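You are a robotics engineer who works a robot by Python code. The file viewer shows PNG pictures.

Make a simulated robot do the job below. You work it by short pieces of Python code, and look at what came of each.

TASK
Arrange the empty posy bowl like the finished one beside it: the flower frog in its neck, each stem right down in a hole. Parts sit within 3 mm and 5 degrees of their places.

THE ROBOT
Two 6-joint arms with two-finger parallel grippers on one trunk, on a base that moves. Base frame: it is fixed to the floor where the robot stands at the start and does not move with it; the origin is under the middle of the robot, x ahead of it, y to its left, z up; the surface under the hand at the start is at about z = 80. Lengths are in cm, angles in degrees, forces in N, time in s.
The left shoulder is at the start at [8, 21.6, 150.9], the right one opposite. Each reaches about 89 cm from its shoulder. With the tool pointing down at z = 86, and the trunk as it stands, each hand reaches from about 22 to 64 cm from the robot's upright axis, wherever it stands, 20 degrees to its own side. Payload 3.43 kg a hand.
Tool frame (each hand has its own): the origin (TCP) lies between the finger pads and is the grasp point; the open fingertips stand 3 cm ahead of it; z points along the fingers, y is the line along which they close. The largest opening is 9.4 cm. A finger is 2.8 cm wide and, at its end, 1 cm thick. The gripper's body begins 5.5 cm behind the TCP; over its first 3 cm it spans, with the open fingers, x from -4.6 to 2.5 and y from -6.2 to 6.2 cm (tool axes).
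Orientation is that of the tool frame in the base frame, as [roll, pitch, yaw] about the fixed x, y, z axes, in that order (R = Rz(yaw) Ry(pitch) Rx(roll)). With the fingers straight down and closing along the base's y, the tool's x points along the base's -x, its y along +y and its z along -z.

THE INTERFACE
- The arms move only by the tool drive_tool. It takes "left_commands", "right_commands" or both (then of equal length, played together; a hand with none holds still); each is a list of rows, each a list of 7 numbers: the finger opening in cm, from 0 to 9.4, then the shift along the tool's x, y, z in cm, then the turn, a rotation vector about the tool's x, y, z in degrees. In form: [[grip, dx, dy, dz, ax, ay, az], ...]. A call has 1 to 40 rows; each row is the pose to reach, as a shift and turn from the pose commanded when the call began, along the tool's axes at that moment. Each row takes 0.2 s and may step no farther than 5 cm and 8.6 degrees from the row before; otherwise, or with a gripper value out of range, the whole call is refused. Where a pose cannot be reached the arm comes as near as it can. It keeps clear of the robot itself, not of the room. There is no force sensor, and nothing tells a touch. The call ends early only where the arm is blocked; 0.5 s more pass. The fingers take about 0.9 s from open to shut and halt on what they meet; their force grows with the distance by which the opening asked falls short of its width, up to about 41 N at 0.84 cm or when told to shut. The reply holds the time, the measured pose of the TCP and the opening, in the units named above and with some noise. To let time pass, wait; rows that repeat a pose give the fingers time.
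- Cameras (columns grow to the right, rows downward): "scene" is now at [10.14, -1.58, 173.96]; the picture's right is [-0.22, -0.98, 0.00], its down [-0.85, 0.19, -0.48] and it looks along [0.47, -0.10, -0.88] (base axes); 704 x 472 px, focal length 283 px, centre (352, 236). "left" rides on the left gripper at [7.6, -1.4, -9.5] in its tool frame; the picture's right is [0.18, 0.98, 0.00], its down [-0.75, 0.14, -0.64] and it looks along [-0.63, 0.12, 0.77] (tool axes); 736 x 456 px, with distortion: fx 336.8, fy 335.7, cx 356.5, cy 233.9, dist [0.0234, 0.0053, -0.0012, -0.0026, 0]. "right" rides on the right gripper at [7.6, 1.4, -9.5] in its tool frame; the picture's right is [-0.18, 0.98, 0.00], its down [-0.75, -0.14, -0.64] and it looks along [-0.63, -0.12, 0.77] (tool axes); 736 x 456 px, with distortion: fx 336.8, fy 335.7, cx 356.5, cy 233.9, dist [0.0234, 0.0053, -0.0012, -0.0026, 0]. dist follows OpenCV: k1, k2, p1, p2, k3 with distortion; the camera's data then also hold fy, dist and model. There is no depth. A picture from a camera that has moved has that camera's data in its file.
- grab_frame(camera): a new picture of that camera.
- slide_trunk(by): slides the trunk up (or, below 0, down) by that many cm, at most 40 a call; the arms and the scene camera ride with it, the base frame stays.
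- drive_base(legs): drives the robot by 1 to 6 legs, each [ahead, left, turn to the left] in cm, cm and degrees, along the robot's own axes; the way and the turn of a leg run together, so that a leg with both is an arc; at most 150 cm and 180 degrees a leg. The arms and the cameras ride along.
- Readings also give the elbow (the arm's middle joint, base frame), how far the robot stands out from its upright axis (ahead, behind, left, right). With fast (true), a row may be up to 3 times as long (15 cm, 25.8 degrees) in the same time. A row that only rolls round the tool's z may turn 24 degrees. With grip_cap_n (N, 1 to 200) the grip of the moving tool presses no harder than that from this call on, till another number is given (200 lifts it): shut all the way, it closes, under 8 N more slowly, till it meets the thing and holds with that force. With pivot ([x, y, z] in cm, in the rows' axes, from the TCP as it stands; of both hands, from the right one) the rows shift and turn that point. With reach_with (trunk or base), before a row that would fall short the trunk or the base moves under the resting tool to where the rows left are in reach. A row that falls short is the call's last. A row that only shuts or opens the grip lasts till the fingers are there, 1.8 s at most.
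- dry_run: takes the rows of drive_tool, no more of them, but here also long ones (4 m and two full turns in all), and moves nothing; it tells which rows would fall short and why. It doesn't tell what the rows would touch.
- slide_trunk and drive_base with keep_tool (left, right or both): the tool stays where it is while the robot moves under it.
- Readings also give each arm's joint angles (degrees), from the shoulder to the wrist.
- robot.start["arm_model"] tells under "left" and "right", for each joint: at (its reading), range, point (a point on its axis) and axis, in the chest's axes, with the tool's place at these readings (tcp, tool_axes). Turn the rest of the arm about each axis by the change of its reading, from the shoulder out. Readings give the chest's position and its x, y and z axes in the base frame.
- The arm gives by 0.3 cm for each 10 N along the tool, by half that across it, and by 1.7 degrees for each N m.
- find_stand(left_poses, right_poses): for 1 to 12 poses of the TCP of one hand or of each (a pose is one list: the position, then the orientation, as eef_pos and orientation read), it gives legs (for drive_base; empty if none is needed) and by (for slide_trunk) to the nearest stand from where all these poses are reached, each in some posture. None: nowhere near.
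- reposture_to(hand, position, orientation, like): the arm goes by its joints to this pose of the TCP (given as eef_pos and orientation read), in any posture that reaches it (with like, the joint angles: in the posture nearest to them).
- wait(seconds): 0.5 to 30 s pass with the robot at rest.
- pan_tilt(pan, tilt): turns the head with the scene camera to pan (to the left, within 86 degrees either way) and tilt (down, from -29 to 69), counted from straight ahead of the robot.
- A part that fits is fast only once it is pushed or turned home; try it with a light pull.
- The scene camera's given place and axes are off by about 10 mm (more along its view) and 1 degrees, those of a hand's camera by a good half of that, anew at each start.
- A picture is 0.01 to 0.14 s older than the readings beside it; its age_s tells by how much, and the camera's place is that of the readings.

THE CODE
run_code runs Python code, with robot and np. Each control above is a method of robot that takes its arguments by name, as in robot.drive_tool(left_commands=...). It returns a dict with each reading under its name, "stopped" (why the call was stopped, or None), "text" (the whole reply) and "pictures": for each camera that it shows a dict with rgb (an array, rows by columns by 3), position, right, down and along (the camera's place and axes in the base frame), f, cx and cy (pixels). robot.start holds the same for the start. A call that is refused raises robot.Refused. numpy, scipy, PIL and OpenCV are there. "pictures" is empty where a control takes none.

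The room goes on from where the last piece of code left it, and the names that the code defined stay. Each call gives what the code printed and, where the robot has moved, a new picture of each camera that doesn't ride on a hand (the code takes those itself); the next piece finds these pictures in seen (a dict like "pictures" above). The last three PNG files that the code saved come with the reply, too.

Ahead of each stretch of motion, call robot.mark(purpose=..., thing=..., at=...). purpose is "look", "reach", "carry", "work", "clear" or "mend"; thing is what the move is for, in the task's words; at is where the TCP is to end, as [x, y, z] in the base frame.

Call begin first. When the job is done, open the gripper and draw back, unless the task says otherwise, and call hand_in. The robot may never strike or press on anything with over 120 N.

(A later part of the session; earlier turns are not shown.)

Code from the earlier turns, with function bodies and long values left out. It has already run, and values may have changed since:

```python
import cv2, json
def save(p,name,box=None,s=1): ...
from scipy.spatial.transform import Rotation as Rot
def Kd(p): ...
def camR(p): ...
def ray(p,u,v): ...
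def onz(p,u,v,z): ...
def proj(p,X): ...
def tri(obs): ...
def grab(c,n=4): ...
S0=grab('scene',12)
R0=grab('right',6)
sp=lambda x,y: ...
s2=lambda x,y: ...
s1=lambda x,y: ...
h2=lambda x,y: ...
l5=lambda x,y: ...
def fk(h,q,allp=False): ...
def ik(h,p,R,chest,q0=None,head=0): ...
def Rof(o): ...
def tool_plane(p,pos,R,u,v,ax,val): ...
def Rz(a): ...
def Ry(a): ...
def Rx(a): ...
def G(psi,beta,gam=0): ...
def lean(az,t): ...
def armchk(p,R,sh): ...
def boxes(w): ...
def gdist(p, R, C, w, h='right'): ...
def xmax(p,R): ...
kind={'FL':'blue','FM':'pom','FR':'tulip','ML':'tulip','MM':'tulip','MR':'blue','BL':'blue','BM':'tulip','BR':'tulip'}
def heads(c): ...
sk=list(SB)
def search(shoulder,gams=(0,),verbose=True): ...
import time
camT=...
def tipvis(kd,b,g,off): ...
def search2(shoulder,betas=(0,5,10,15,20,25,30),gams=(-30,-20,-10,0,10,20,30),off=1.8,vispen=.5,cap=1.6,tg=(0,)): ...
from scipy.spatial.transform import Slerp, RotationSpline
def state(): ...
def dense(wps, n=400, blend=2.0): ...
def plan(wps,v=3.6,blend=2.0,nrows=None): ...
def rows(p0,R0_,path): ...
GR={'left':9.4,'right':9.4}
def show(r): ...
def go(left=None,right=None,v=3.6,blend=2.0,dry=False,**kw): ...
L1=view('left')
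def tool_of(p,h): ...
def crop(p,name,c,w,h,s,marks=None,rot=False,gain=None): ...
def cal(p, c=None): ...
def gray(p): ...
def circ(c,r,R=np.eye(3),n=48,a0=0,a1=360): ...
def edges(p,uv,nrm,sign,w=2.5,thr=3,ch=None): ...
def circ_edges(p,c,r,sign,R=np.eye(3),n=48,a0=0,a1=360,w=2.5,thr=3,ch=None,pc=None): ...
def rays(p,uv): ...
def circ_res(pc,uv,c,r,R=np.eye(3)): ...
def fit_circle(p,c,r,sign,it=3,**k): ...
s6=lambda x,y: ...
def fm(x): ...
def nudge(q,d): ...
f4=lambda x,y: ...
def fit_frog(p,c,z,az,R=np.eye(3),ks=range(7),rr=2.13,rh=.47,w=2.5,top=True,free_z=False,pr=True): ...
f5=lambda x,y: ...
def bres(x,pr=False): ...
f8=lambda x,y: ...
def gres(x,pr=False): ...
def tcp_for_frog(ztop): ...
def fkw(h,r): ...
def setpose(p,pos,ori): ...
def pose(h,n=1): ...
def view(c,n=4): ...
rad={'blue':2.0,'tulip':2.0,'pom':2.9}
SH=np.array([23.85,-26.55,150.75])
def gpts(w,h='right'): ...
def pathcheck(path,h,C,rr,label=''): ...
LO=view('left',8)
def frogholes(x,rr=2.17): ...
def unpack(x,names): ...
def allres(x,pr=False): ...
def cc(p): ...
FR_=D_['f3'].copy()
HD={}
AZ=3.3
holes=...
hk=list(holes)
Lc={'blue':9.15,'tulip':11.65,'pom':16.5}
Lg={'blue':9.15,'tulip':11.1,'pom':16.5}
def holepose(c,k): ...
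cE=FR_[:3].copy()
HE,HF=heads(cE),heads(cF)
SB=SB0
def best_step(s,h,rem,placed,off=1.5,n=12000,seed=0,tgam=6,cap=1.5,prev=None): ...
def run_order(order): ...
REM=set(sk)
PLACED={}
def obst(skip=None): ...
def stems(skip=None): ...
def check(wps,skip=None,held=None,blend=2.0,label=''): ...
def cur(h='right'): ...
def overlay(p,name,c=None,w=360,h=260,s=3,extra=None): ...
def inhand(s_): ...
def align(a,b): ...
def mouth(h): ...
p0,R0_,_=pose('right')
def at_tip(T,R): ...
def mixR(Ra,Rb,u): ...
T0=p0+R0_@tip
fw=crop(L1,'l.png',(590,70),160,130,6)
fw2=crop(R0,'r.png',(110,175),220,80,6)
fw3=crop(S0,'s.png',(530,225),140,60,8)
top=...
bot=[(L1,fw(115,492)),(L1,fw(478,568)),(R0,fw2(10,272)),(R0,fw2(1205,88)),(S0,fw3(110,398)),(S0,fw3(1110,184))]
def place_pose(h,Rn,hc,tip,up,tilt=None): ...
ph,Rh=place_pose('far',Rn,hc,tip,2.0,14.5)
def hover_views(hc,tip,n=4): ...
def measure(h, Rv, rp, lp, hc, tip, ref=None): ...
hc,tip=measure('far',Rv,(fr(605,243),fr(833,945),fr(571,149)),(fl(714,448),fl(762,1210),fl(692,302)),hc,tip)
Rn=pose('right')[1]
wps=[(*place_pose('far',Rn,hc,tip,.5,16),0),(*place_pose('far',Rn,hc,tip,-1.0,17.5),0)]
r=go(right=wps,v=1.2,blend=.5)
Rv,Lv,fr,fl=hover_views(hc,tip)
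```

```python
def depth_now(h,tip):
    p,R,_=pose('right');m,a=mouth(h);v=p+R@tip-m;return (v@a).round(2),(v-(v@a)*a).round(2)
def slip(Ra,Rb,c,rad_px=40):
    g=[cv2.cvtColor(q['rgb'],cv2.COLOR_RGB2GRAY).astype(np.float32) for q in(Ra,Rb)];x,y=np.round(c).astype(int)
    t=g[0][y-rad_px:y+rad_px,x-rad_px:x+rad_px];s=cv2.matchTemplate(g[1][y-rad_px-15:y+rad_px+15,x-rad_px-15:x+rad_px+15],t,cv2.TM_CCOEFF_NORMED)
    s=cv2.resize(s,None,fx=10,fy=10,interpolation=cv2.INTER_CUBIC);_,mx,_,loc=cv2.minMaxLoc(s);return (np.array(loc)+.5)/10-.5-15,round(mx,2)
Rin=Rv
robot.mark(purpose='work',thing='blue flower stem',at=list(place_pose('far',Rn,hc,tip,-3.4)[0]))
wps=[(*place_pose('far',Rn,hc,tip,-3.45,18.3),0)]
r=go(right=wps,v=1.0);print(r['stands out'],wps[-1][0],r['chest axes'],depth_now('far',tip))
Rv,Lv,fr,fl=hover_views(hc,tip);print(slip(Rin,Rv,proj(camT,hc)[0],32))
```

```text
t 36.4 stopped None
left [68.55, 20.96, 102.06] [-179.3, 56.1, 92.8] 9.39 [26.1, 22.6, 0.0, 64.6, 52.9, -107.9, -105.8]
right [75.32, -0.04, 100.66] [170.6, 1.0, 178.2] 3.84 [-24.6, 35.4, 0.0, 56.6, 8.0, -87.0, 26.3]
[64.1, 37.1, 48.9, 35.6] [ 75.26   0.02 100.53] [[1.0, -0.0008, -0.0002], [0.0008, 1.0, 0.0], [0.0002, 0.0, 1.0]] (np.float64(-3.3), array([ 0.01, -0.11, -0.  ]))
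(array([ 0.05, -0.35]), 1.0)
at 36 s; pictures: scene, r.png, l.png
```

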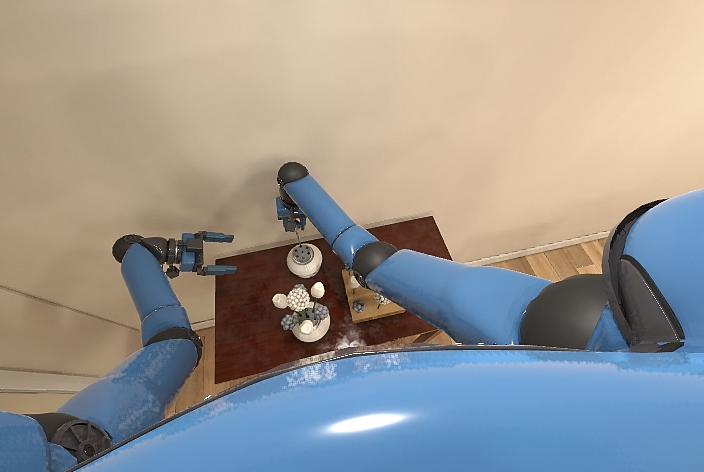

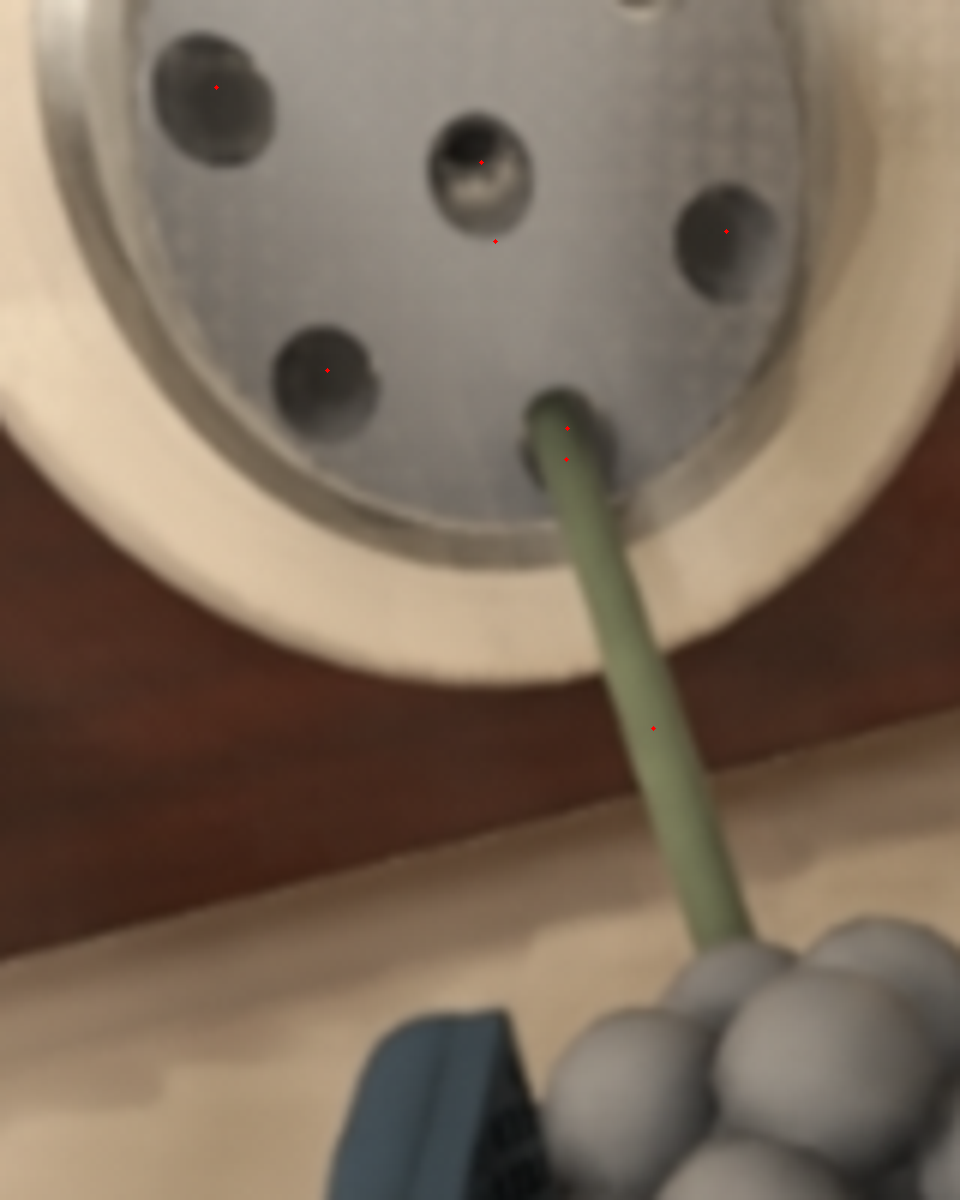

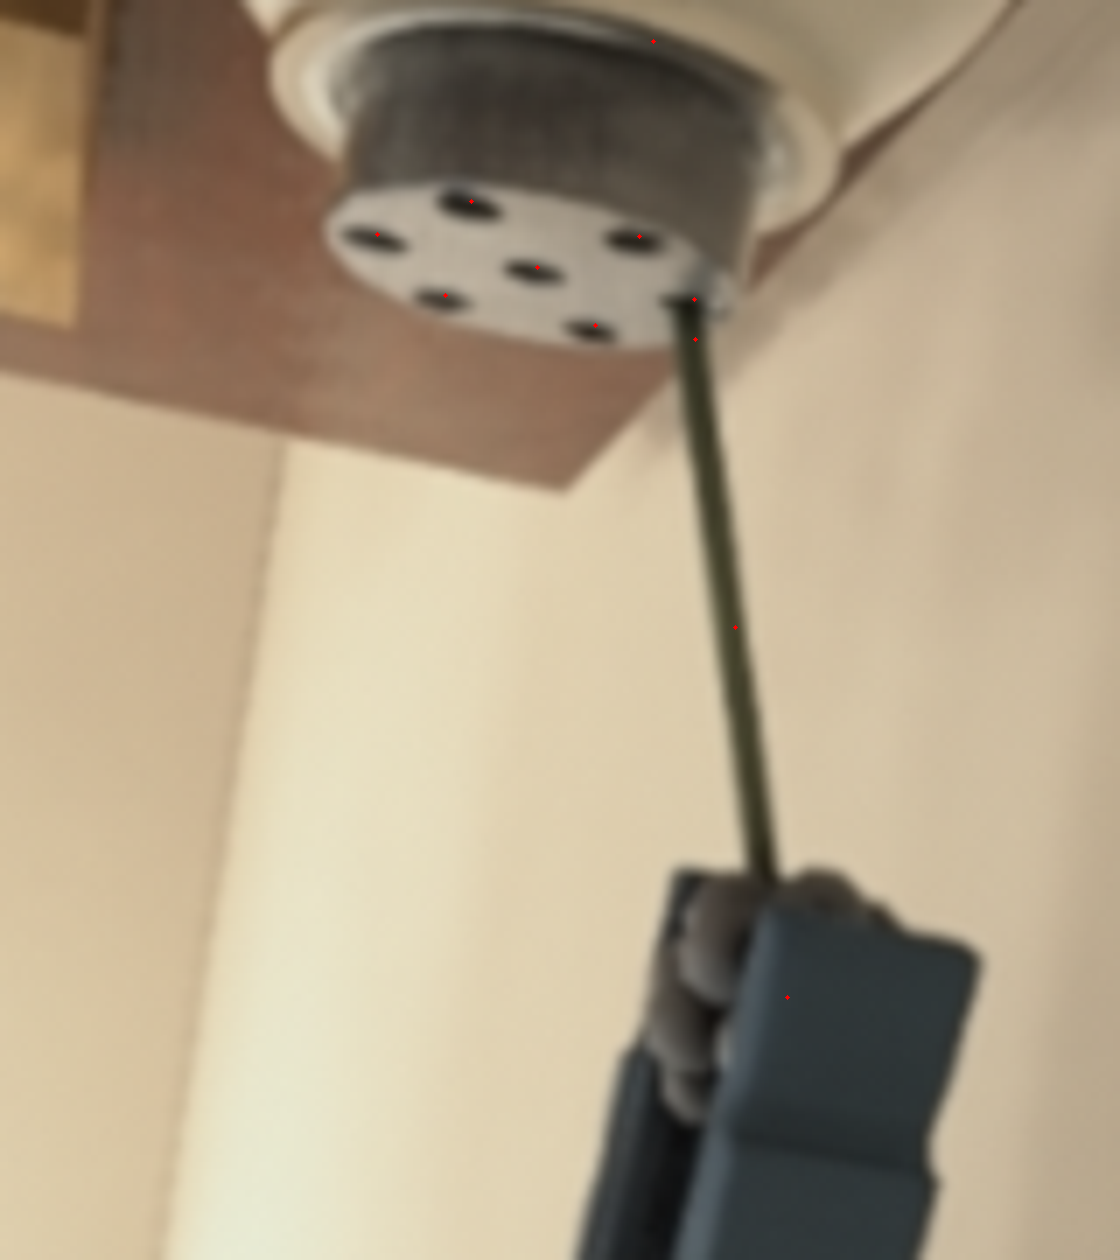

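```python
def press(h,d,n=2):
    p,R,_=pose('right');v=R.T@(-mouth(h)[1]*d)
    r=robot.drive_tool(right_commands=[[0,*(v*(i+1)/n),0,0,0] for i in range(n)]);show(r);return r
Lb=Lv
r=press('far',.4);print(r['chest axes'],depth_now('far',tip))
Rv,Lv,fr,fl=hover_views(hc,tip);print('slip',slip(Rin,Rv,proj(camT,hc)[0],32),'head in left view',slip(Lb,Lv,fl(790,950),16),'bowl',slip(Lb,Lv,fl(540,230),24))
```

```text
t 37.1 stopped None
left [68.51, 20.96, 102.07] [-179.3, 56.1, 92.8] 9.39 [26.1, 22.6, 0.0, 64.6, 52.9, -107.9, -105.9]
right [75.33, -0.06, 100.64] [170.5, 1.3, 178.2] 3.84 [-24.6, 35.3, 0.0, 56.7, 8.0, -86.7, 26.3]
[[1.0, -0.0008, 0.0002], [0.0008, 1.0, -0.0001], [-0.0002, 0.0001, 1.0]] (np.float64(-3.32), array([ 0.1 , -0.11, -0.03]))
slip (array([-0.05,  0.25]), 1.0) head in left view (array([ 0.55, -0.35]), 1.0) bowl (array([ 0.45, -0.15]), 1.0)
at 37 s; pictures: scene, r.png, l.png
```

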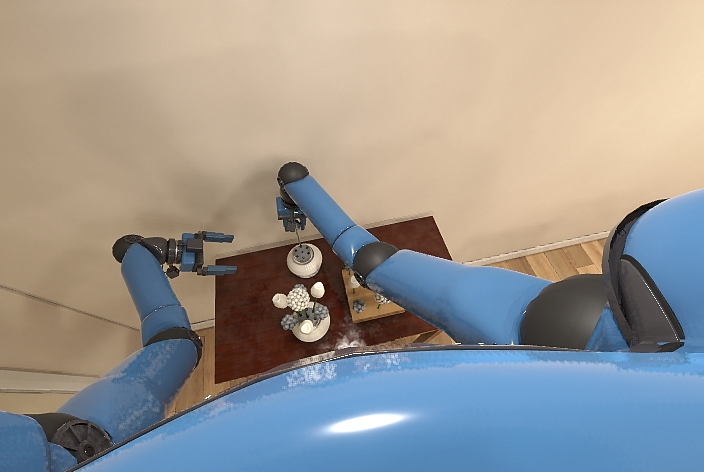

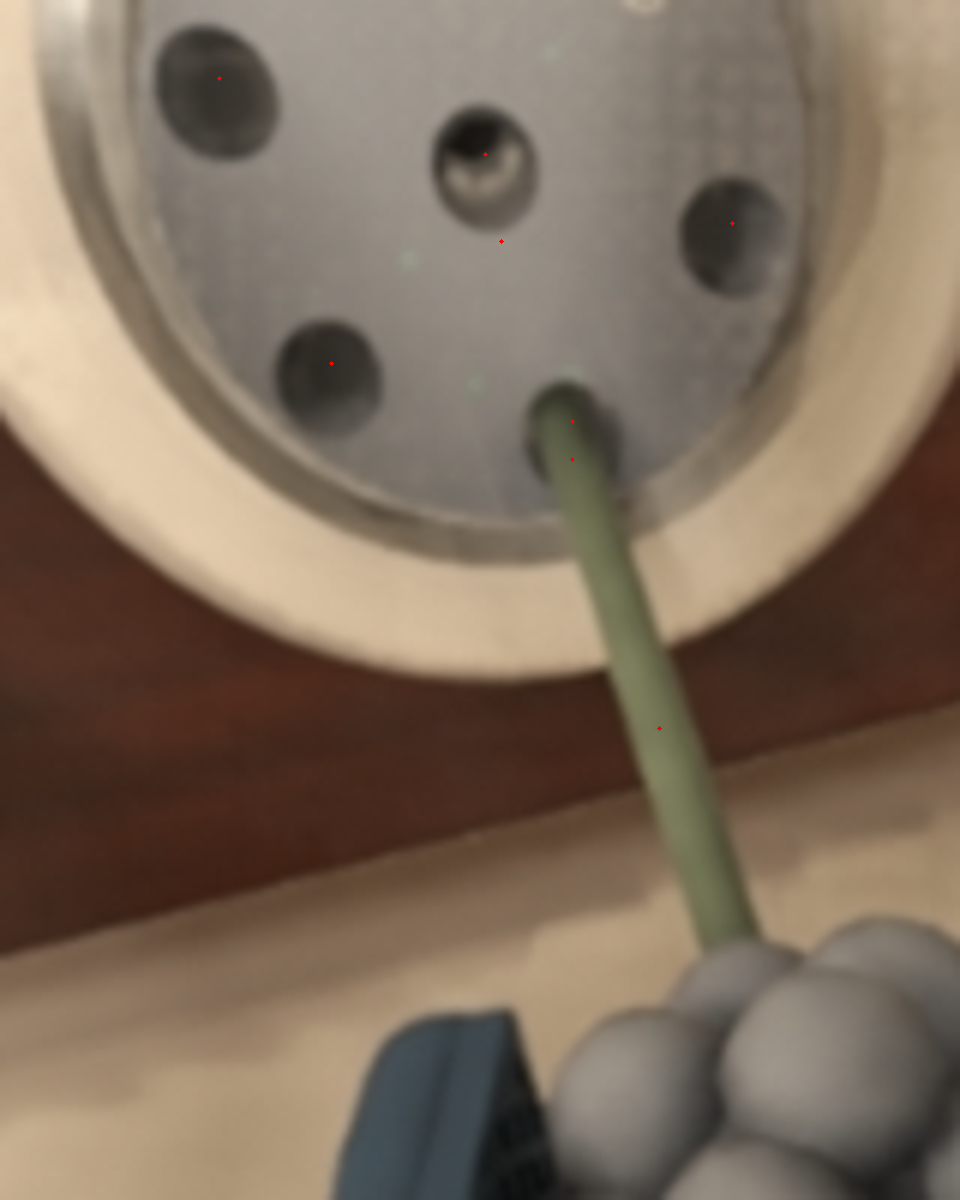

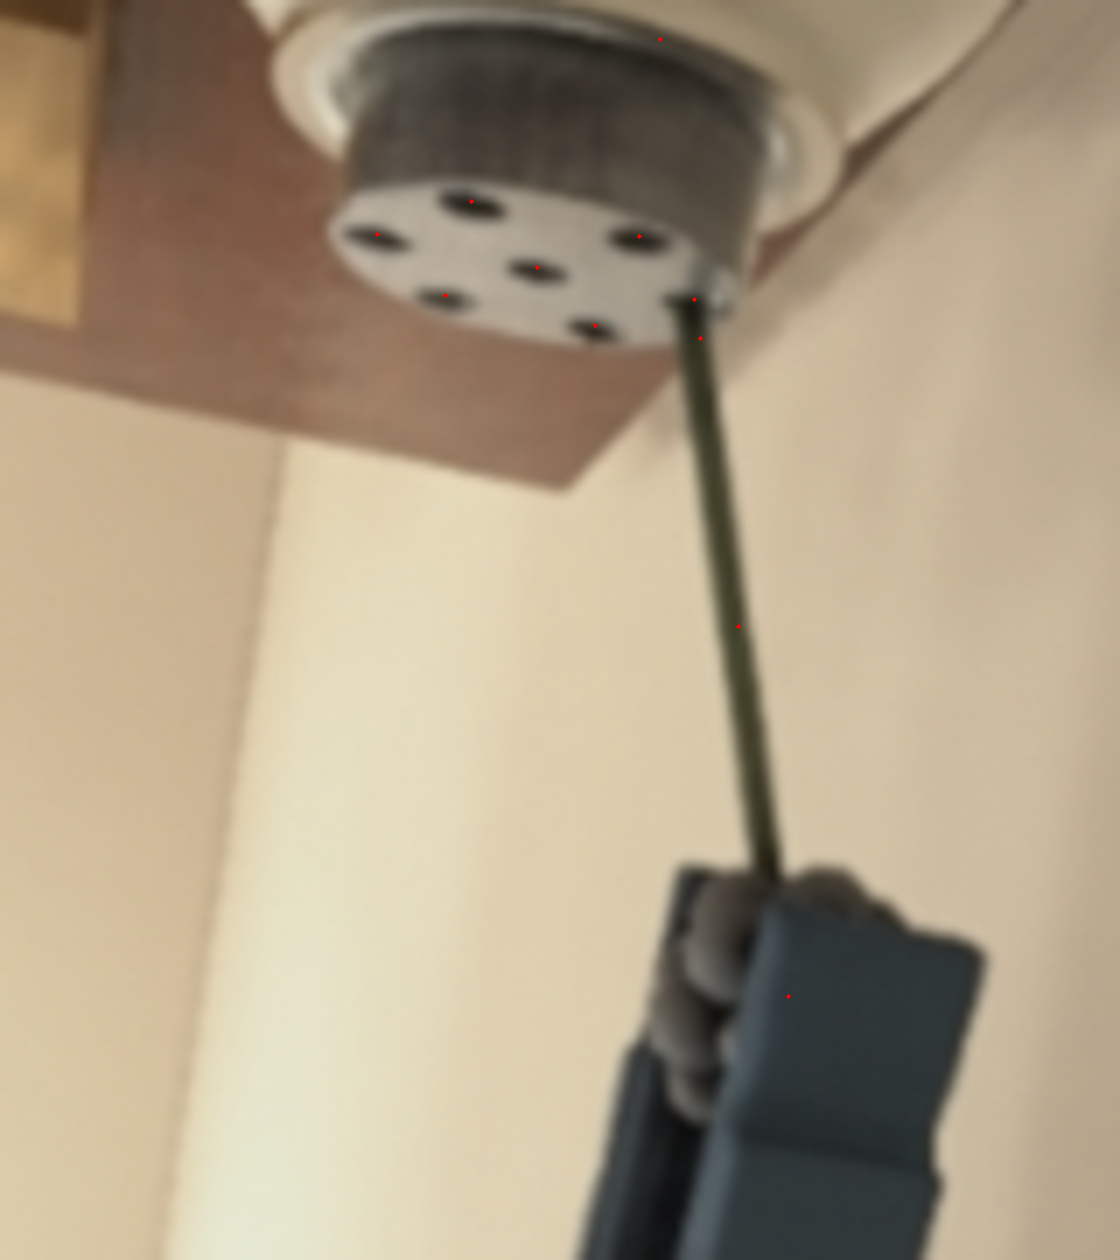

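```python
def obst(skip=None):
    o=[(k,HD[k],kind[k],HD[k]-SB[k]) for k in sk if k in REM and k!=skip]+[('new '+k,v,holes[k][2],mouth(k)[1]) for k,v in PLACED.items() if k!=skip]+[('fin '+k,HF[i],holes[k][2],mouth(k)[1]) for i,k in enumerate(hk)]
    q=[]
    for n,c,kd,u in o:
        u=u/np.linalg.norm(u)
        q+=[(n,c-.4*u,1.9),(n+'^',c+1.2*u,1.65)] if kd=='tulip' else [(n,c,rad[kd])]
    return [a[0] for a in q],np.array([a[1] for a in q]),np.array([a[2] for a in q])
p0,R0_,_=pose('right');PLACED['far']=p0+R0_@hc
def grasp_of(s_,ps,b,g,off=1.55):
    kd=kind[s_];R=G(ps,b,g);u=HD[s_]-SB[s_];u/=np.linalg.norm(u);return HD[s_]+u*(Lg[kd]-Lc[kd])-off*R[:,2],R
def release_and_go(h,wps,over,wopen,v=3.8,blend=2.5,run=True,thing='',nxt=None,at=None):
    p0,R0_,_=pose('right');pc0=p0-over*mouth(h)[1]
    w=[(p0,R0_,wopen)]+wps;path=[(p0,R0_,0),(p0,R0_,wopen)]+plan(w,v,blend)
    cm=rows(pc0,R0_,path)
    if not run: print(len(cm),robot.dry_run(right_commands=cm)['text']);return
    r=robot.drive_tool(right_commands=cm);GR['right']=wps[-1][2];show(r);return r
pg,Rg=grasp_of('FR',72,19,0);w=5.0
pre=pg+5.6*(.5*np.array([0,0,1])-.5*Rg[:,2]);check([(pre,Rg,w),(pg,Rg,w)],'FR')
up=(p0-5*R0_[:,2]+[-.3,0,0],R0_,5.1)
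wps=[up,(np.array([66,-12,107.5]),G(25,16,4),5),(np.array([53,-29,107.]),G(60,21,0),5),(pre,Rg,w)]
check([(p0,R0_,5.1)]+wps,blend=2.5);release_and_go('far',wps,.5,5.1,run=False)
```

```text
hand: [('FM', 2.29, 79), ('MM', 4.62, 79)] xmax 52.5 D 41.1 wp 107.7 0 len 5.5
 hand: [('new far', 0.48, 0), ('FR^', 1.62, 78)] xmax 79.9 D 63.4 wp 111.5 67 len 49.2
17 every row is in reach
at 37 s; pictures: scene
```

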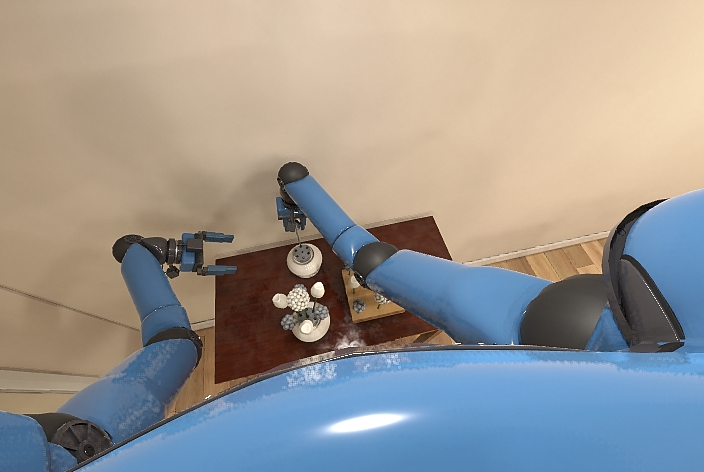

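```python
_dense=dense
def lagged(wps,v,blend,tau=.13):
    path=[wps[0]]+plan(wps,v,blend)+[wps[-1]]*2;P=np.array([a[0] for a in path]);Q=Rot.from_matrix([a[1] for a in path]);g=np.array([a[2] for a in path])
    t=np.arange(len(path))*.2;tt=np.arange(0,t[-1],.04)
    X=np.c_[np.array([np.interp(tt,t,P[:,i]) for i in range(3)]).T,Slerp(t,Q)(tt).as_quat(),np.interp(tt,t,g)]
    for i in range(1,len(X)):
        if X[i,3:7]@X[i-1,3:7]<0: X[i,3:7]*=-1
        X[i]=X[i-1]+(X[i]-X[i-1])*(1-np.exp(-.04/tau))
    return tt,X
def check2(wps,skip=None,held=None,v=3.8,blend=2.5):
    global dense
    check(wps,skip,held,blend,'ideal')
    res=lagged(wps,v,blend);dense=lambda *a,**k:res
    try: check(wps,skip,held,blend,'lag  ')
    finally: dense=_dense
def release(h,over,wopen,thing):
    p0,R0_,_=pose('right');v=R0_.T@(over*mouth(h)[1])
    robot.mark(purpose='clear',thing=thing,at=list(p0))
    r=robot.drive_tool(right_commands=[[0,*v,0,0,0],[wopen,*v,0,0,0]]);GR['right']=wopen;show(r)
def rest(wps): 
    p0,R0_,_=pose('right');return wps
up=(p0-6.3*R0_[:,2]+[-.3,0,0],R0_,5.1);wps[0]=up
check2([(p0,R0_,5.1)]+wps)
release('far',.5,5.1,'blue flower stem')
robot.mark(purpose='reach',thing='white tulip stem',at=list(pg))
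r=go(right=wps,v=3.8,blend=2.5)
Rv=view('right');f=overlay(Rv,'r.png',w=700,h=340,s=2,extra=np.array(list(SB.values())));print(pre,Rv['tp'])
Lv=view('left');fl=overlay(LO|{'rgb':Lv['rgb']},'l.png',c=(372,150),w=180,h=260,s=5)
```

```text
ideal hand: [('new far', 0.48, 0), ('FR^', 1.62, 78)] xmax 79.9 D 63.4 wp 111.6 67 len 50.5
lag   hand: [('new far', 0.48, 0), ('FR^', 1.6, 79)] xmax 79.9 D 63.4 wp 110.8 67 len 3.6
t 37.8 stopped None
left [68.62, 21.04, 102.13] [-179.2, 56.1, 92.8] 9.39 [26.1, 22.6, 0.0, 64.6, 52.9, -108.0, -105.8]
right [75.36, -0.03, 100.71] [170.4, 0.8, 178.1] 5.13 [-24.5, 35.5, 0.0, 56.6, 8.1, -87.1, 26.3]
t 41.4 stopped None
left [68.6, 21.02, 102.14] [-179.3, 56.1, 92.8] 9.39 [26.1, 22.6, 0.0, 64.6, 52.9, -107.9, -105.8]
right [46.52, -28.38, 102.12] [-179.5, 19.1, -107.9] 5.0 [21.9, -21.2, 0.0, 128.3, 20.0, -107.0, -88.1]
[ 46.51 -28.4  102.12] [ 46.52 -28.38 102.12]
at 41 s; pictures: scene, r.png, l.png
```

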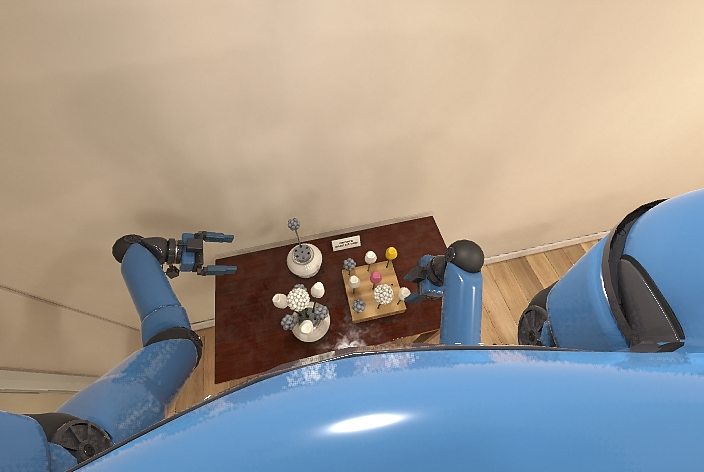

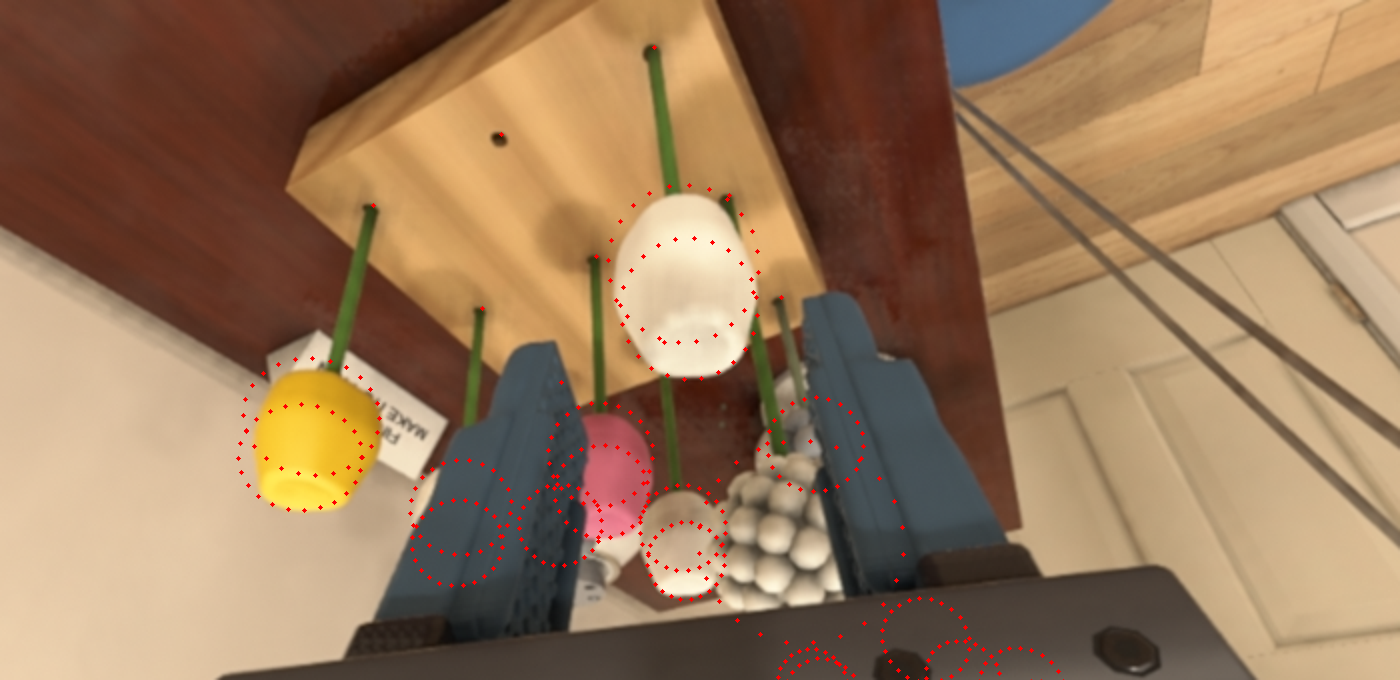

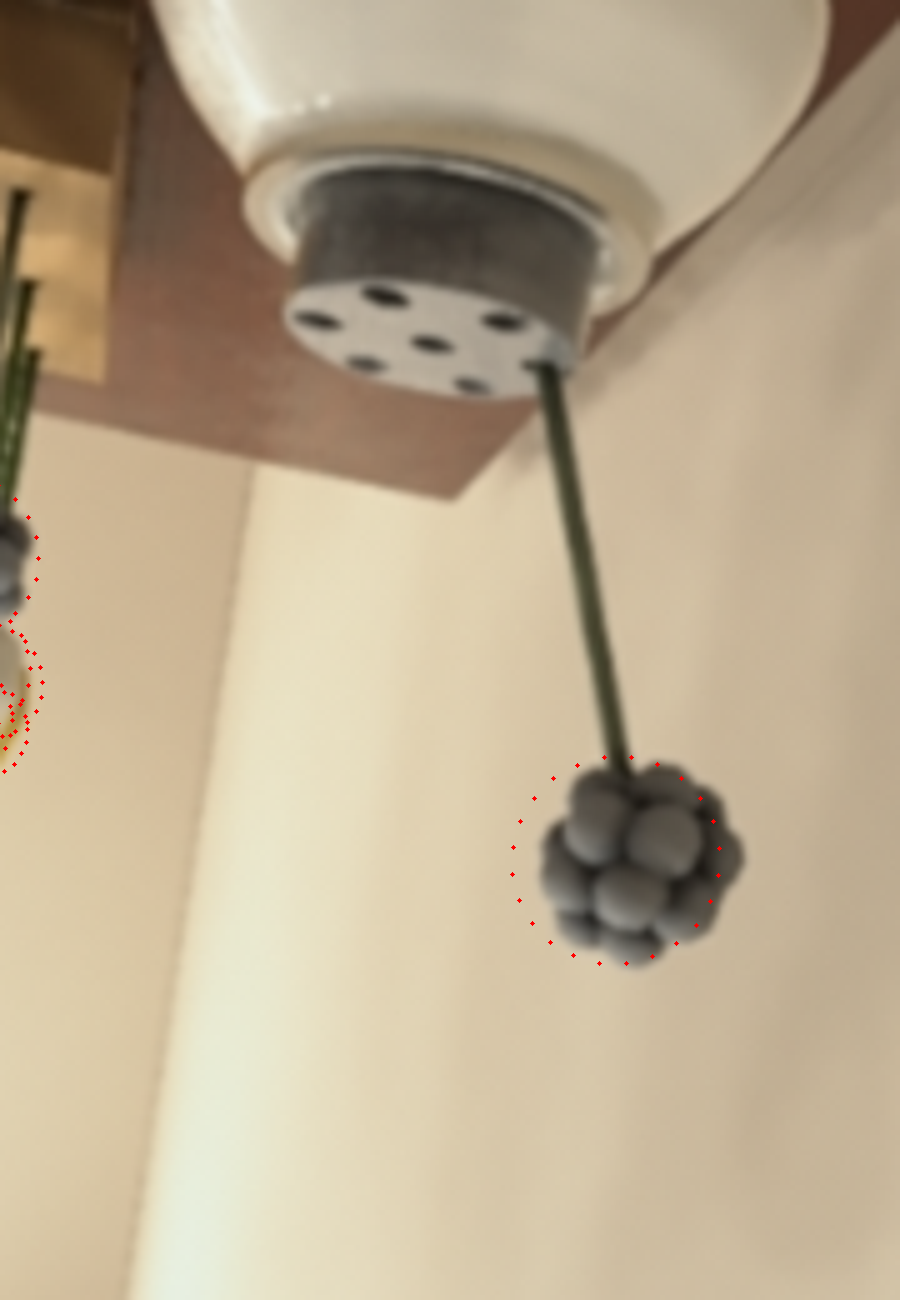

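```python
PLACED['far']=mouth('far')[0]+9.4*lean(AZ,21.3)[:,2]
robot.mark(purpose='reach',thing='white tulip stem',at=list(pg))
r=go(right=[(pg,Rg,w)],v=2.2)
def closeup(s_):
    Rv=view('right');pc=cc(Rv);u=HD[s_]-SB[s_];X=np.array([SB[s_]+u*t for t in(0,.3,.6,1)])
    return Rv,overlay(Rv,'r.png',c=(368,150),w=300,h=300,s=3,extra=X)
Rv,f=closeup('FR');print(pg,Rv['tp'])
```

```text
t 42.9 stopped None
left [68.59, 21.03, 102.14] [-179.3, 56.1, 92.8] 9.39 [26.1, 22.6, 0.0, 64.6, 52.9, -107.9, -105.8]
right [46.6, -27.62, 96.78] [179.8, 19.0, -108.0] 5.0 [19.4, -21.9, 0.0, 118.9, 19.1, -97.2, -89.1]
[ 46.79 -27.53  96.67] [ 46.6  -27.62  96.78]
at 43 s; pictures: scene, r.png
```

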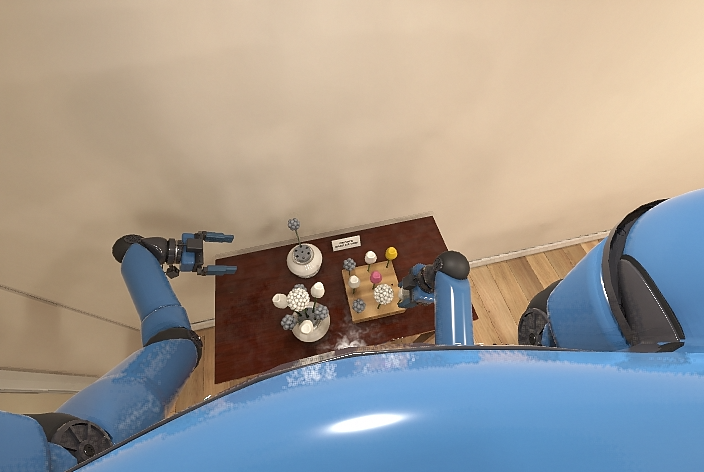

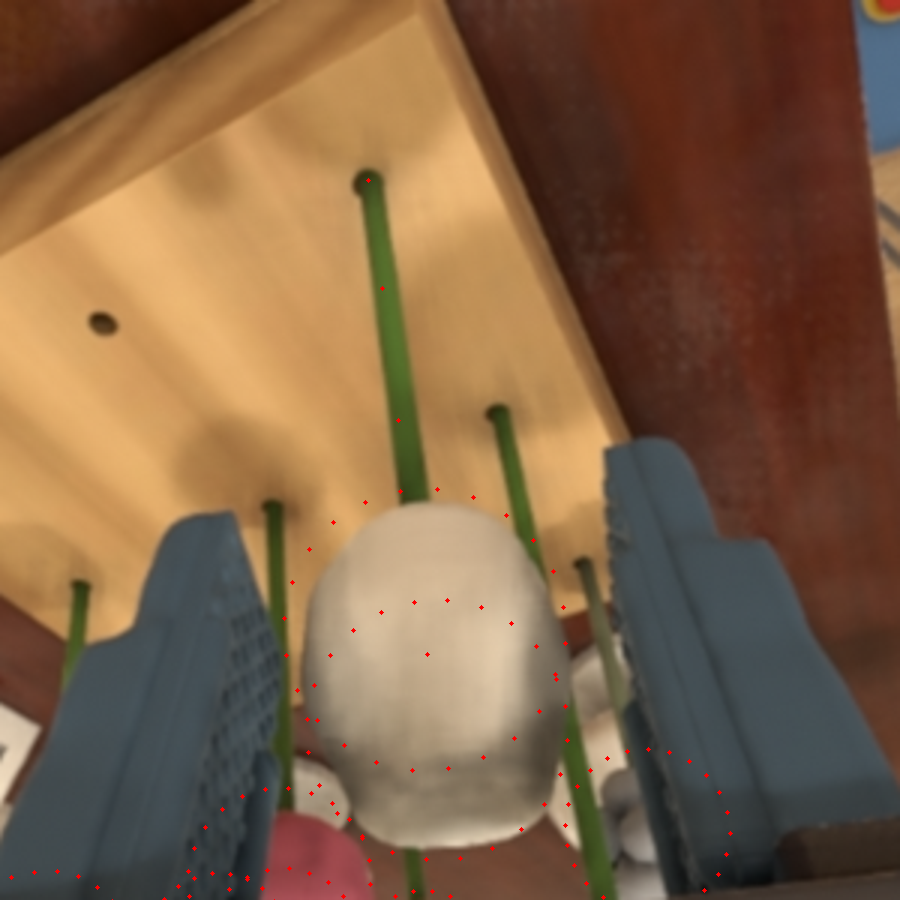

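```python
def grip(thing):
    robot.mark(purpose='reach',thing=thing,at=list(pose('right')[0]))
    r=robot.drive_tool(right_commands=[[0,0,0,0,0,0,0]],grip_cap_n=15);GR['right']=0;show(r)
def optimise(head,tail,via,skip=None,held=None,w=5.0,want=1.6,iters=60,pop=24,blend=2.5,seed=0,n=44):
    # head, tail: fixed waypoints; via: free ones
    nm,C,rr=obst(skip);sn,SP=stems(skip);SP=SP[::2];rng=np.random.default_rng(seed);g=head[-1][2]
    if held is not None:
        hc,tip,hr=held;pts=np.array([hc+(tip-hc)*u for u in np.linspace(0,1,14)]);pr=np.r_[hr,np.full(13,.3)]
    def mk(x): return [(v[0]+d[:3],Rot.from_rotvec(np.radians(2*d[3:])).as_matrix()@v[1],v[2]) for v,d in zip(via,x.reshape(-1,6))]
    def cost(x):
        ws=[head[-1]]+mk(x)+[tail[0]];t,X=_dense(head[-2:-1]+ws+tail[1:2],n=n,blend=blend);p=X[:,:3];R=Rot.from_quat(X[:,3:7]).as_matrix()
        d=(gdist(p,R,C,w)-rr).min(1);D,wp=armchk(p,R,SH)
        c=(np.clip(want-d,0,9)**2).sum()*4+(np.clip(wp-110,0,99)**2).sum()*.5+(np.clip(D-66.5,0,99)**2).sum()*4+(np.clip(xmax(p,R)-79.8,0,99)**2).sum()*6
        if held is not None:
            W=p[:,None]+np.einsum('nij,mj->nmi',R,pts)
            d1=(np.linalg.norm(W[:,:,None]-C,axis=-1)-rr-pr[None,:,None]).min((1,2));d2=(np.linalg.norm(W[:,:,None]-SP,axis=-1)-.3-pr[None,:,None]).min((1,2))
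            T=W[:,-1];rb=np.hypot(*(T[:,:2]-cE[:2]).T);top=np.maximum(85.5,cE[2]-np.clip(rb-4,0,99)*.6)
            c+=(np.clip(want-d1,0,9)**2).sum()*4+(np.clip(want-d2,0,9)**2).sum()*4+(np.clip(1.9-(T[:,2]-top),0,9)[4:]**2).sum()*3+np.linalg.norm(np.diff(T,axis=0),axis=1).sum()*.3
        v=np.diff(p,axis=0);v/=np.maximum(np.linalg.norm(v,axis=1)[:,None],1e-6)
        return c+t[-1]+np.degrees((Rot.from_matrix(R[:-1]).inv()*Rot.from_matrix(R[1:])).magnitude().sum())*.08+12*(np.diff(v,axis=0)**2).sum()
    x=np.zeros(6*len(via));best=(cost(x),x);sg=np.full(len(x),2.0)
    for it in range(iters):
        Z=x+rng.normal(size=(pop,len(x)))*sg;cs=np.array([cost(z) for z in Z]);i=cs.argsort()[:pop//4]
        if cs[i[0]]<best[0]: best=(cs[i[0]],Z[i[0]])
        sg=np.maximum(.75*sg+.25*np.sqrt(((Z[i]-x)**2).mean(0)),.1);x=Z[i].mean(0)
    out=mk(best[1]);print('cost',round(best[0],1),[o[0].round(1) for o in out]);return out
grip('white tulip stem')
Rg0,f=closeup('FR');DEP=3.5
hc,tip=inhand('FR');print(hc,tip);p0,R0_,_=pose('right')
Rn=lean(*holes['farR'][:2])@G(64,19,0);ph,Rh=place_pose('farR',Rn,hc,tip,2.0);ph2,_=place_pose('farR',Rn,hc,tip,4.0)
hd=[cur(),(p0+[0,0,6],R0_,0)];tl_=[(ph2,Rh,0),(ph,Rh,0)]
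t0=time.time();via=optimise(hd,tl_,[(np.array([52,-28,110.]),Ry(-15)@R0_,0),(np.array([65,-18,113.]),Ry(-15)@mixR(R0_,Rh,.5),0)],'FR',(hc,tip,2.2),w=3.6);print(time.time()-t0)
wps=hd[1:]+via+tl_;check2([cur()]+wps,'FR',(hc,tip,2.2));print(go(right=wps,v=3.8,blend=2.5,dry=True))
```

```text
t 44.8 stopped None
left [68.59, 21.03, 102.14] [-179.3, 56.1, 92.8] 9.39 [26.1, 22.6, 0.0, 64.6, 52.9, -107.9, -105.8]
right [46.62, -27.67, 96.81] [179.8, 19.0, -108.1] 3.36 [19.5, -21.8, 0.0, 118.9, 19.1, -97.3, -89.1]
[-0.3   0.    1.21] [ 4.28 -0.7  15.64]
cost 151.4 [array([ 47.1, -23.6, 118.1]), array([ 59.2, -10. , 119.2])]
13.060705423355103
ideal hand: [('FM', 1.45, 9), ('MM', 4.83, 1)] xmax 81.9 D 58.5 wp 108.7 14 len 60.4
   flower: [('FM', 1.46, 7), ('MM^', 1.79, 22)] stem new far 2.14 79 tip over bowl 0.62 0
lag   hand: [('FM', 1.3, 17), ('MM', 4.83, 6)] xmax 81.8 D 58.5 wp 108.5 25 len 4.0
   flower: [('FM', 1.35, 15), ('MM^', 1.74, 31)] stem new far 2.16 99 tip over bowl 0.62 0
right hand would fall short: row 6, 7, 8, 9, 10 (row 6: joint 3 at its end (1 is at the shoulder); short by 3.0 cm and 4.0 degrees; another posture of the arm reaches the last pose; with reach_with the robot looks for a place from which the rows are in reach)
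at 45 s; pictures: scene, r.png
```

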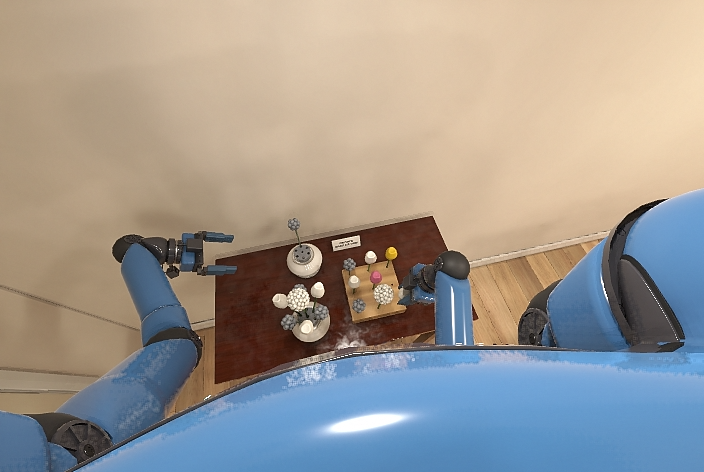

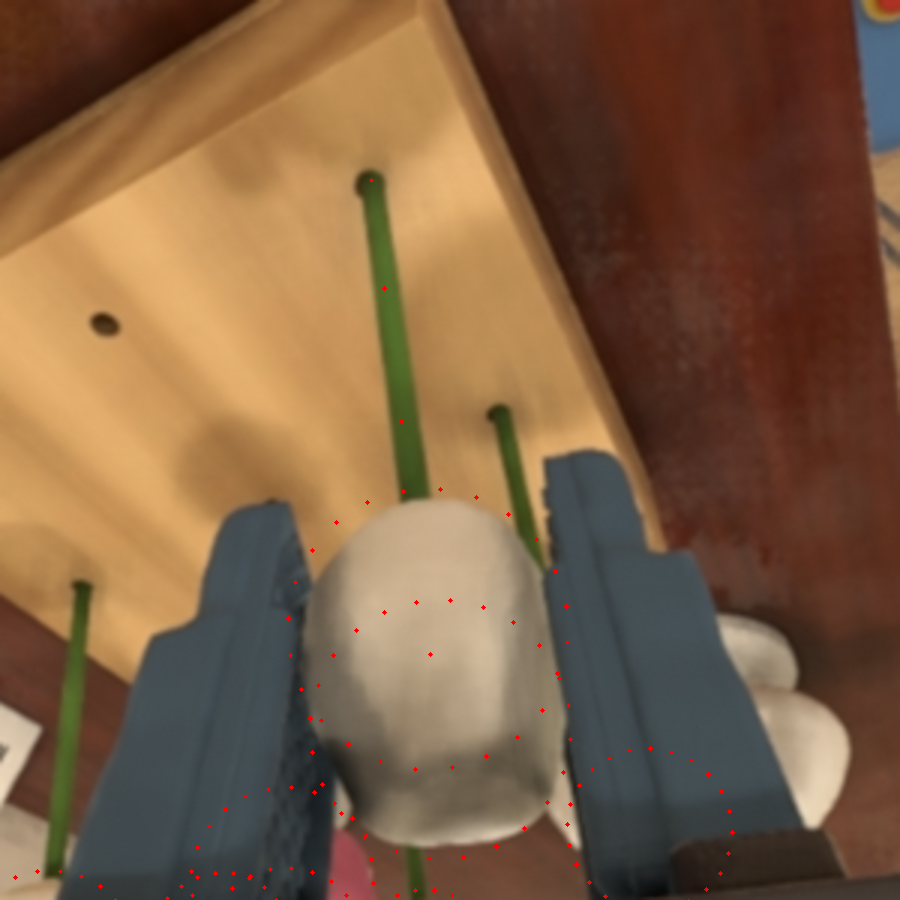

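```python
def scan_place(h,b,g,hc,tip,psis,w=4.6):
    nm,C,rr=obst(h)
    for ps in psis:
        Rn=lean(*holes[h][:2])@G(ps,b,g);P=[place_pose(h,Rn,hc,tip,u) for u in(-3.4,-1.5,0,2)];p=np.array([a[0] for a in P]);R=np.array([a[1] for a in P])
        d=gdist(p,R,C,w)-rr;D,wp=armchk(p,R,SH);print(ps,'clear',d.min().round(2),nm[d.min(0).argmin()],'xmax',xmax(p,R).round(1),'D',D.max().round(1),'wp',wp.max().round(1))
scan_place('farR',19,0,hc,tip,range(-60,111,10))
```

```text
-60 clear 0.12 new far xmax [79.8 80.1 80.4 80.8] D 60.2 wp 106.4
-50 clear 0.02 new far xmax [79.6 80.  80.2 80.6] D 59.2 wp 104.8
-40 clear 0.19 new far xmax [79.3 79.7 79.9 80.3] D 58.3 wp 103.1
-30 clear 0.4 new far xmax [78.9 79.2 79.5 79.8] D 57.6 wp 101.5
-20 clear 0.5 new far xmax [78.3 78.6 78.9 79.2] D 57.1 wp 100.0
-10 clear 0.54 new far xmax [77.6 77.9 78.2 78.5] D 56.8 wp 98.7
0 clear 0.58 new far xmax [76.8 77.1 77.4 77.7] D 56.6 wp 97.7
10 clear 0.81 new far xmax [77.4 77.7 78.  78.3] D 56.7 wp 97.1
20 clear 1.21 new far xmax [78.2 78.6 78.8 79.2] D 57.0 wp 96.9
30 clear 1.58 new far xmax [79.  79.3 79.6 79.9] D 57.5 wp 97.1
40 clear 1.95 new far xmax [79.6 79.9 80.2 80.5] D 58.2 wp 97.7
50 clear 2.38 new far xmax [80.  80.4 80.6 81. ] D 59.0 wp 98.6
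60 clear 2.47 new far xmax [80.6 81.  81.2 81.6] D 60.0 wp 99.8
70 clear 2.04 new far xmax [81.1 81.5 81.7 82.1] D 61.0 wp 101.1
80 clear 1.65 new far xmax [81.4 81.8 82.  82.4] D 62.1 wp 102.5
90 clear 1.27 new far xmax [82.6 82.9 83.2 83.6] D 63.3 wp 103.9
100 clear 0.82 new far xmax [83.8 84.1 84.4 84.7] D 64.4 wp 105.2
110 clear 0.49 new far xmax [84.9 85.2 85.5 85.8] D 65.4 wp 106.3
at 45 s; pictures: none, as the robot has not moved
```

```python
_armchk=armchk
def armchk(p,R,sh):
    D,wp=_armchk(p,R,sh);return D,np.maximum(wp,110+(29.5-D)*2.5)   # a folded elbow counts like a bent wrist
Rn=lean(*holes['farR'][:2])@G(30,19,0);ph,Rh=place_pose('farR',Rn,hc,tip,2.0);ph2,_=place_pose('farR',Rn,hc,tip,3.5)
tl_=[(ph2+[-.3,-.3,0],Rh,0),(ph,Rh,0)]
via=optimise(hd,tl_,[(np.array([54,-29,112.]),Ry(-10)@mixR(R0_,Rh,.2),0),(np.array([64,-18,115.]),Ry(-12)@mixR(R0_,Rh,.6),0)],'FR',(hc,tip,2.2),w=3.6,iters=80)
wps=hd[1:]+via+tl_;check2([cur()]+wps,'FR',(hc,tip,2.2));print(go(right=wps,v=3.8,blend=2.5,dry=True))
print([(a[0]+a[1]@tip).round(1) for a in wps]);print([a[1][:,2].round(2) for a in wps])
```

```text
cost 92.4 [array([ 53.6, -25.8, 114.9]), array([ 63.8, -18. , 116.8])]
ideal hand: [('FM', 1.37, 11), ('MM', 4.83, 1)] xmax 79.9 D 55.5 wp 109.9 40 len 55.6
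   flower: [('FM', 1.5, 7), ('BM^', 1.51, 33)] stem new far 2.14 79 tip over bowl 0.62 0
lag   hand: [('FM', 1.17, 18), ('MM', 4.83, 6)] xmax 79.9 D 55.5 wp 109.9 45 len 3.8
   flower: [('BM^', 1.13, 38), ('FM', 1.44, 14)] stem new far 2.17 94 tip over bowl 0.62 0
every row is in reach
[array([ 47.6, -26.9,  86.6]), array([ 58.9, -24.1,  99.6]), array([ 68.2, -16.2, 101.3]), array([71.5, -3. , 93.5]), array([71.6, -2.3, 92. ])]
[array([ 0.1 ,  0.31, -0.95]), array([ 0.39,  0.35, -0.85]), array([ 0.35,  0.36, -0.86]), array([ 0.07,  0.44, -0.89]), array([ 0.07,  0.44, -0.89])]
at 45 s; pictures: scene
```

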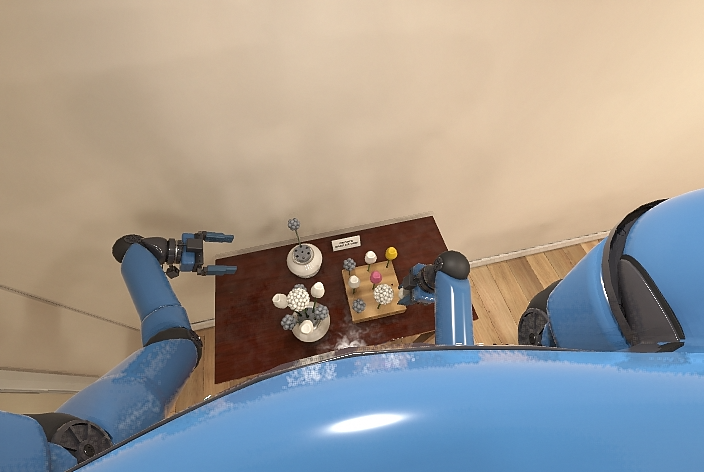

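```python
def exit_check(wps,tip,v=3.8,blend=2.5):
    o=[]
    for tau in(.05,.2):
        tt,X=lagged(wps,v,blend,tau);T=X[:,:3]+Rot.from_quat(X[:,3:7]).apply(tip);T=T-T[0];i=np.argmax(T[:,2]>3.6);o.append(np.hypot(*T[i,:2]).round(2))
    return o
for hgt in(6,7,8):
    wps[0]=(p0+[0,0,hgt],R0_,0);print(hgt,exit_check([cur()]+wps,tip))
wps[0]=(p0+[0,0,8],R0_,0);wps[1]=(via[0][0]+[0,0,.4],via[0][1],0);check2([cur()]+wps,'FR',(hc,tip,2.2));txt=go(right=wps,v=3.8,blend=2.5,dry=True);print(txt)
if txt.startswith('every'):
    robot.mark(purpose='carry',thing='white tulip stem',at=list(place_pose('farR',Rn,hc,tip,-3.3)[0]))
    r=go(right=wps,v=3.8,blend=2.5);REM.discard('FR');print(r['stands out'],ph)
    Rv,Lv,fr,fl=hover_views(hc,tip)
```

```text
6 [np.float64(0.14), np.float64(0.39)]
7 [np.float64(0.08), np.float64(0.23)]
8 [np.float64(0.04), np.float64(0.11)]
ideal hand: [('FM', 1.72, 9), ('MM', 4.83, 1)] xmax 79.9 D 55.5 wp 112.2 15 len 56.2
   flower: [('FM', 1.53, 7), ('BM^', 1.78, 33)] stem new far 2.14 79 tip over bowl 0.62 0
lag   hand: [('FM', 1.55, 17), ('MM', 4.83, 6)] xmax 79.9 D 55.5 wp 111.8 26 len 3.8
   flower: [('BM^', 1.4, 39), ('FM', 1.5, 14)] stem new far 2.17 94 tip over bowl 0.62 0
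every row is in reach
t 48.7 stopped None
left [68.57, 21.02, 102.15] [-179.3, 56.1, 92.8] 9.39 [26.1, 22.6, 0.0, 64.6, 52.9, -107.9, -105.8]
right [73.73, -6.76, 107.26] [158.2, 14.8, -156.1] 3.36 [-12.6, 24.4, 0.0, 83.4, 24.4, -97.0, -8.9]
[62.3, 37.1, 48.9, 35.6] [ 73.86  -7.02 107.41]
at 49 s; pictures: scene, r.png, l.png
```

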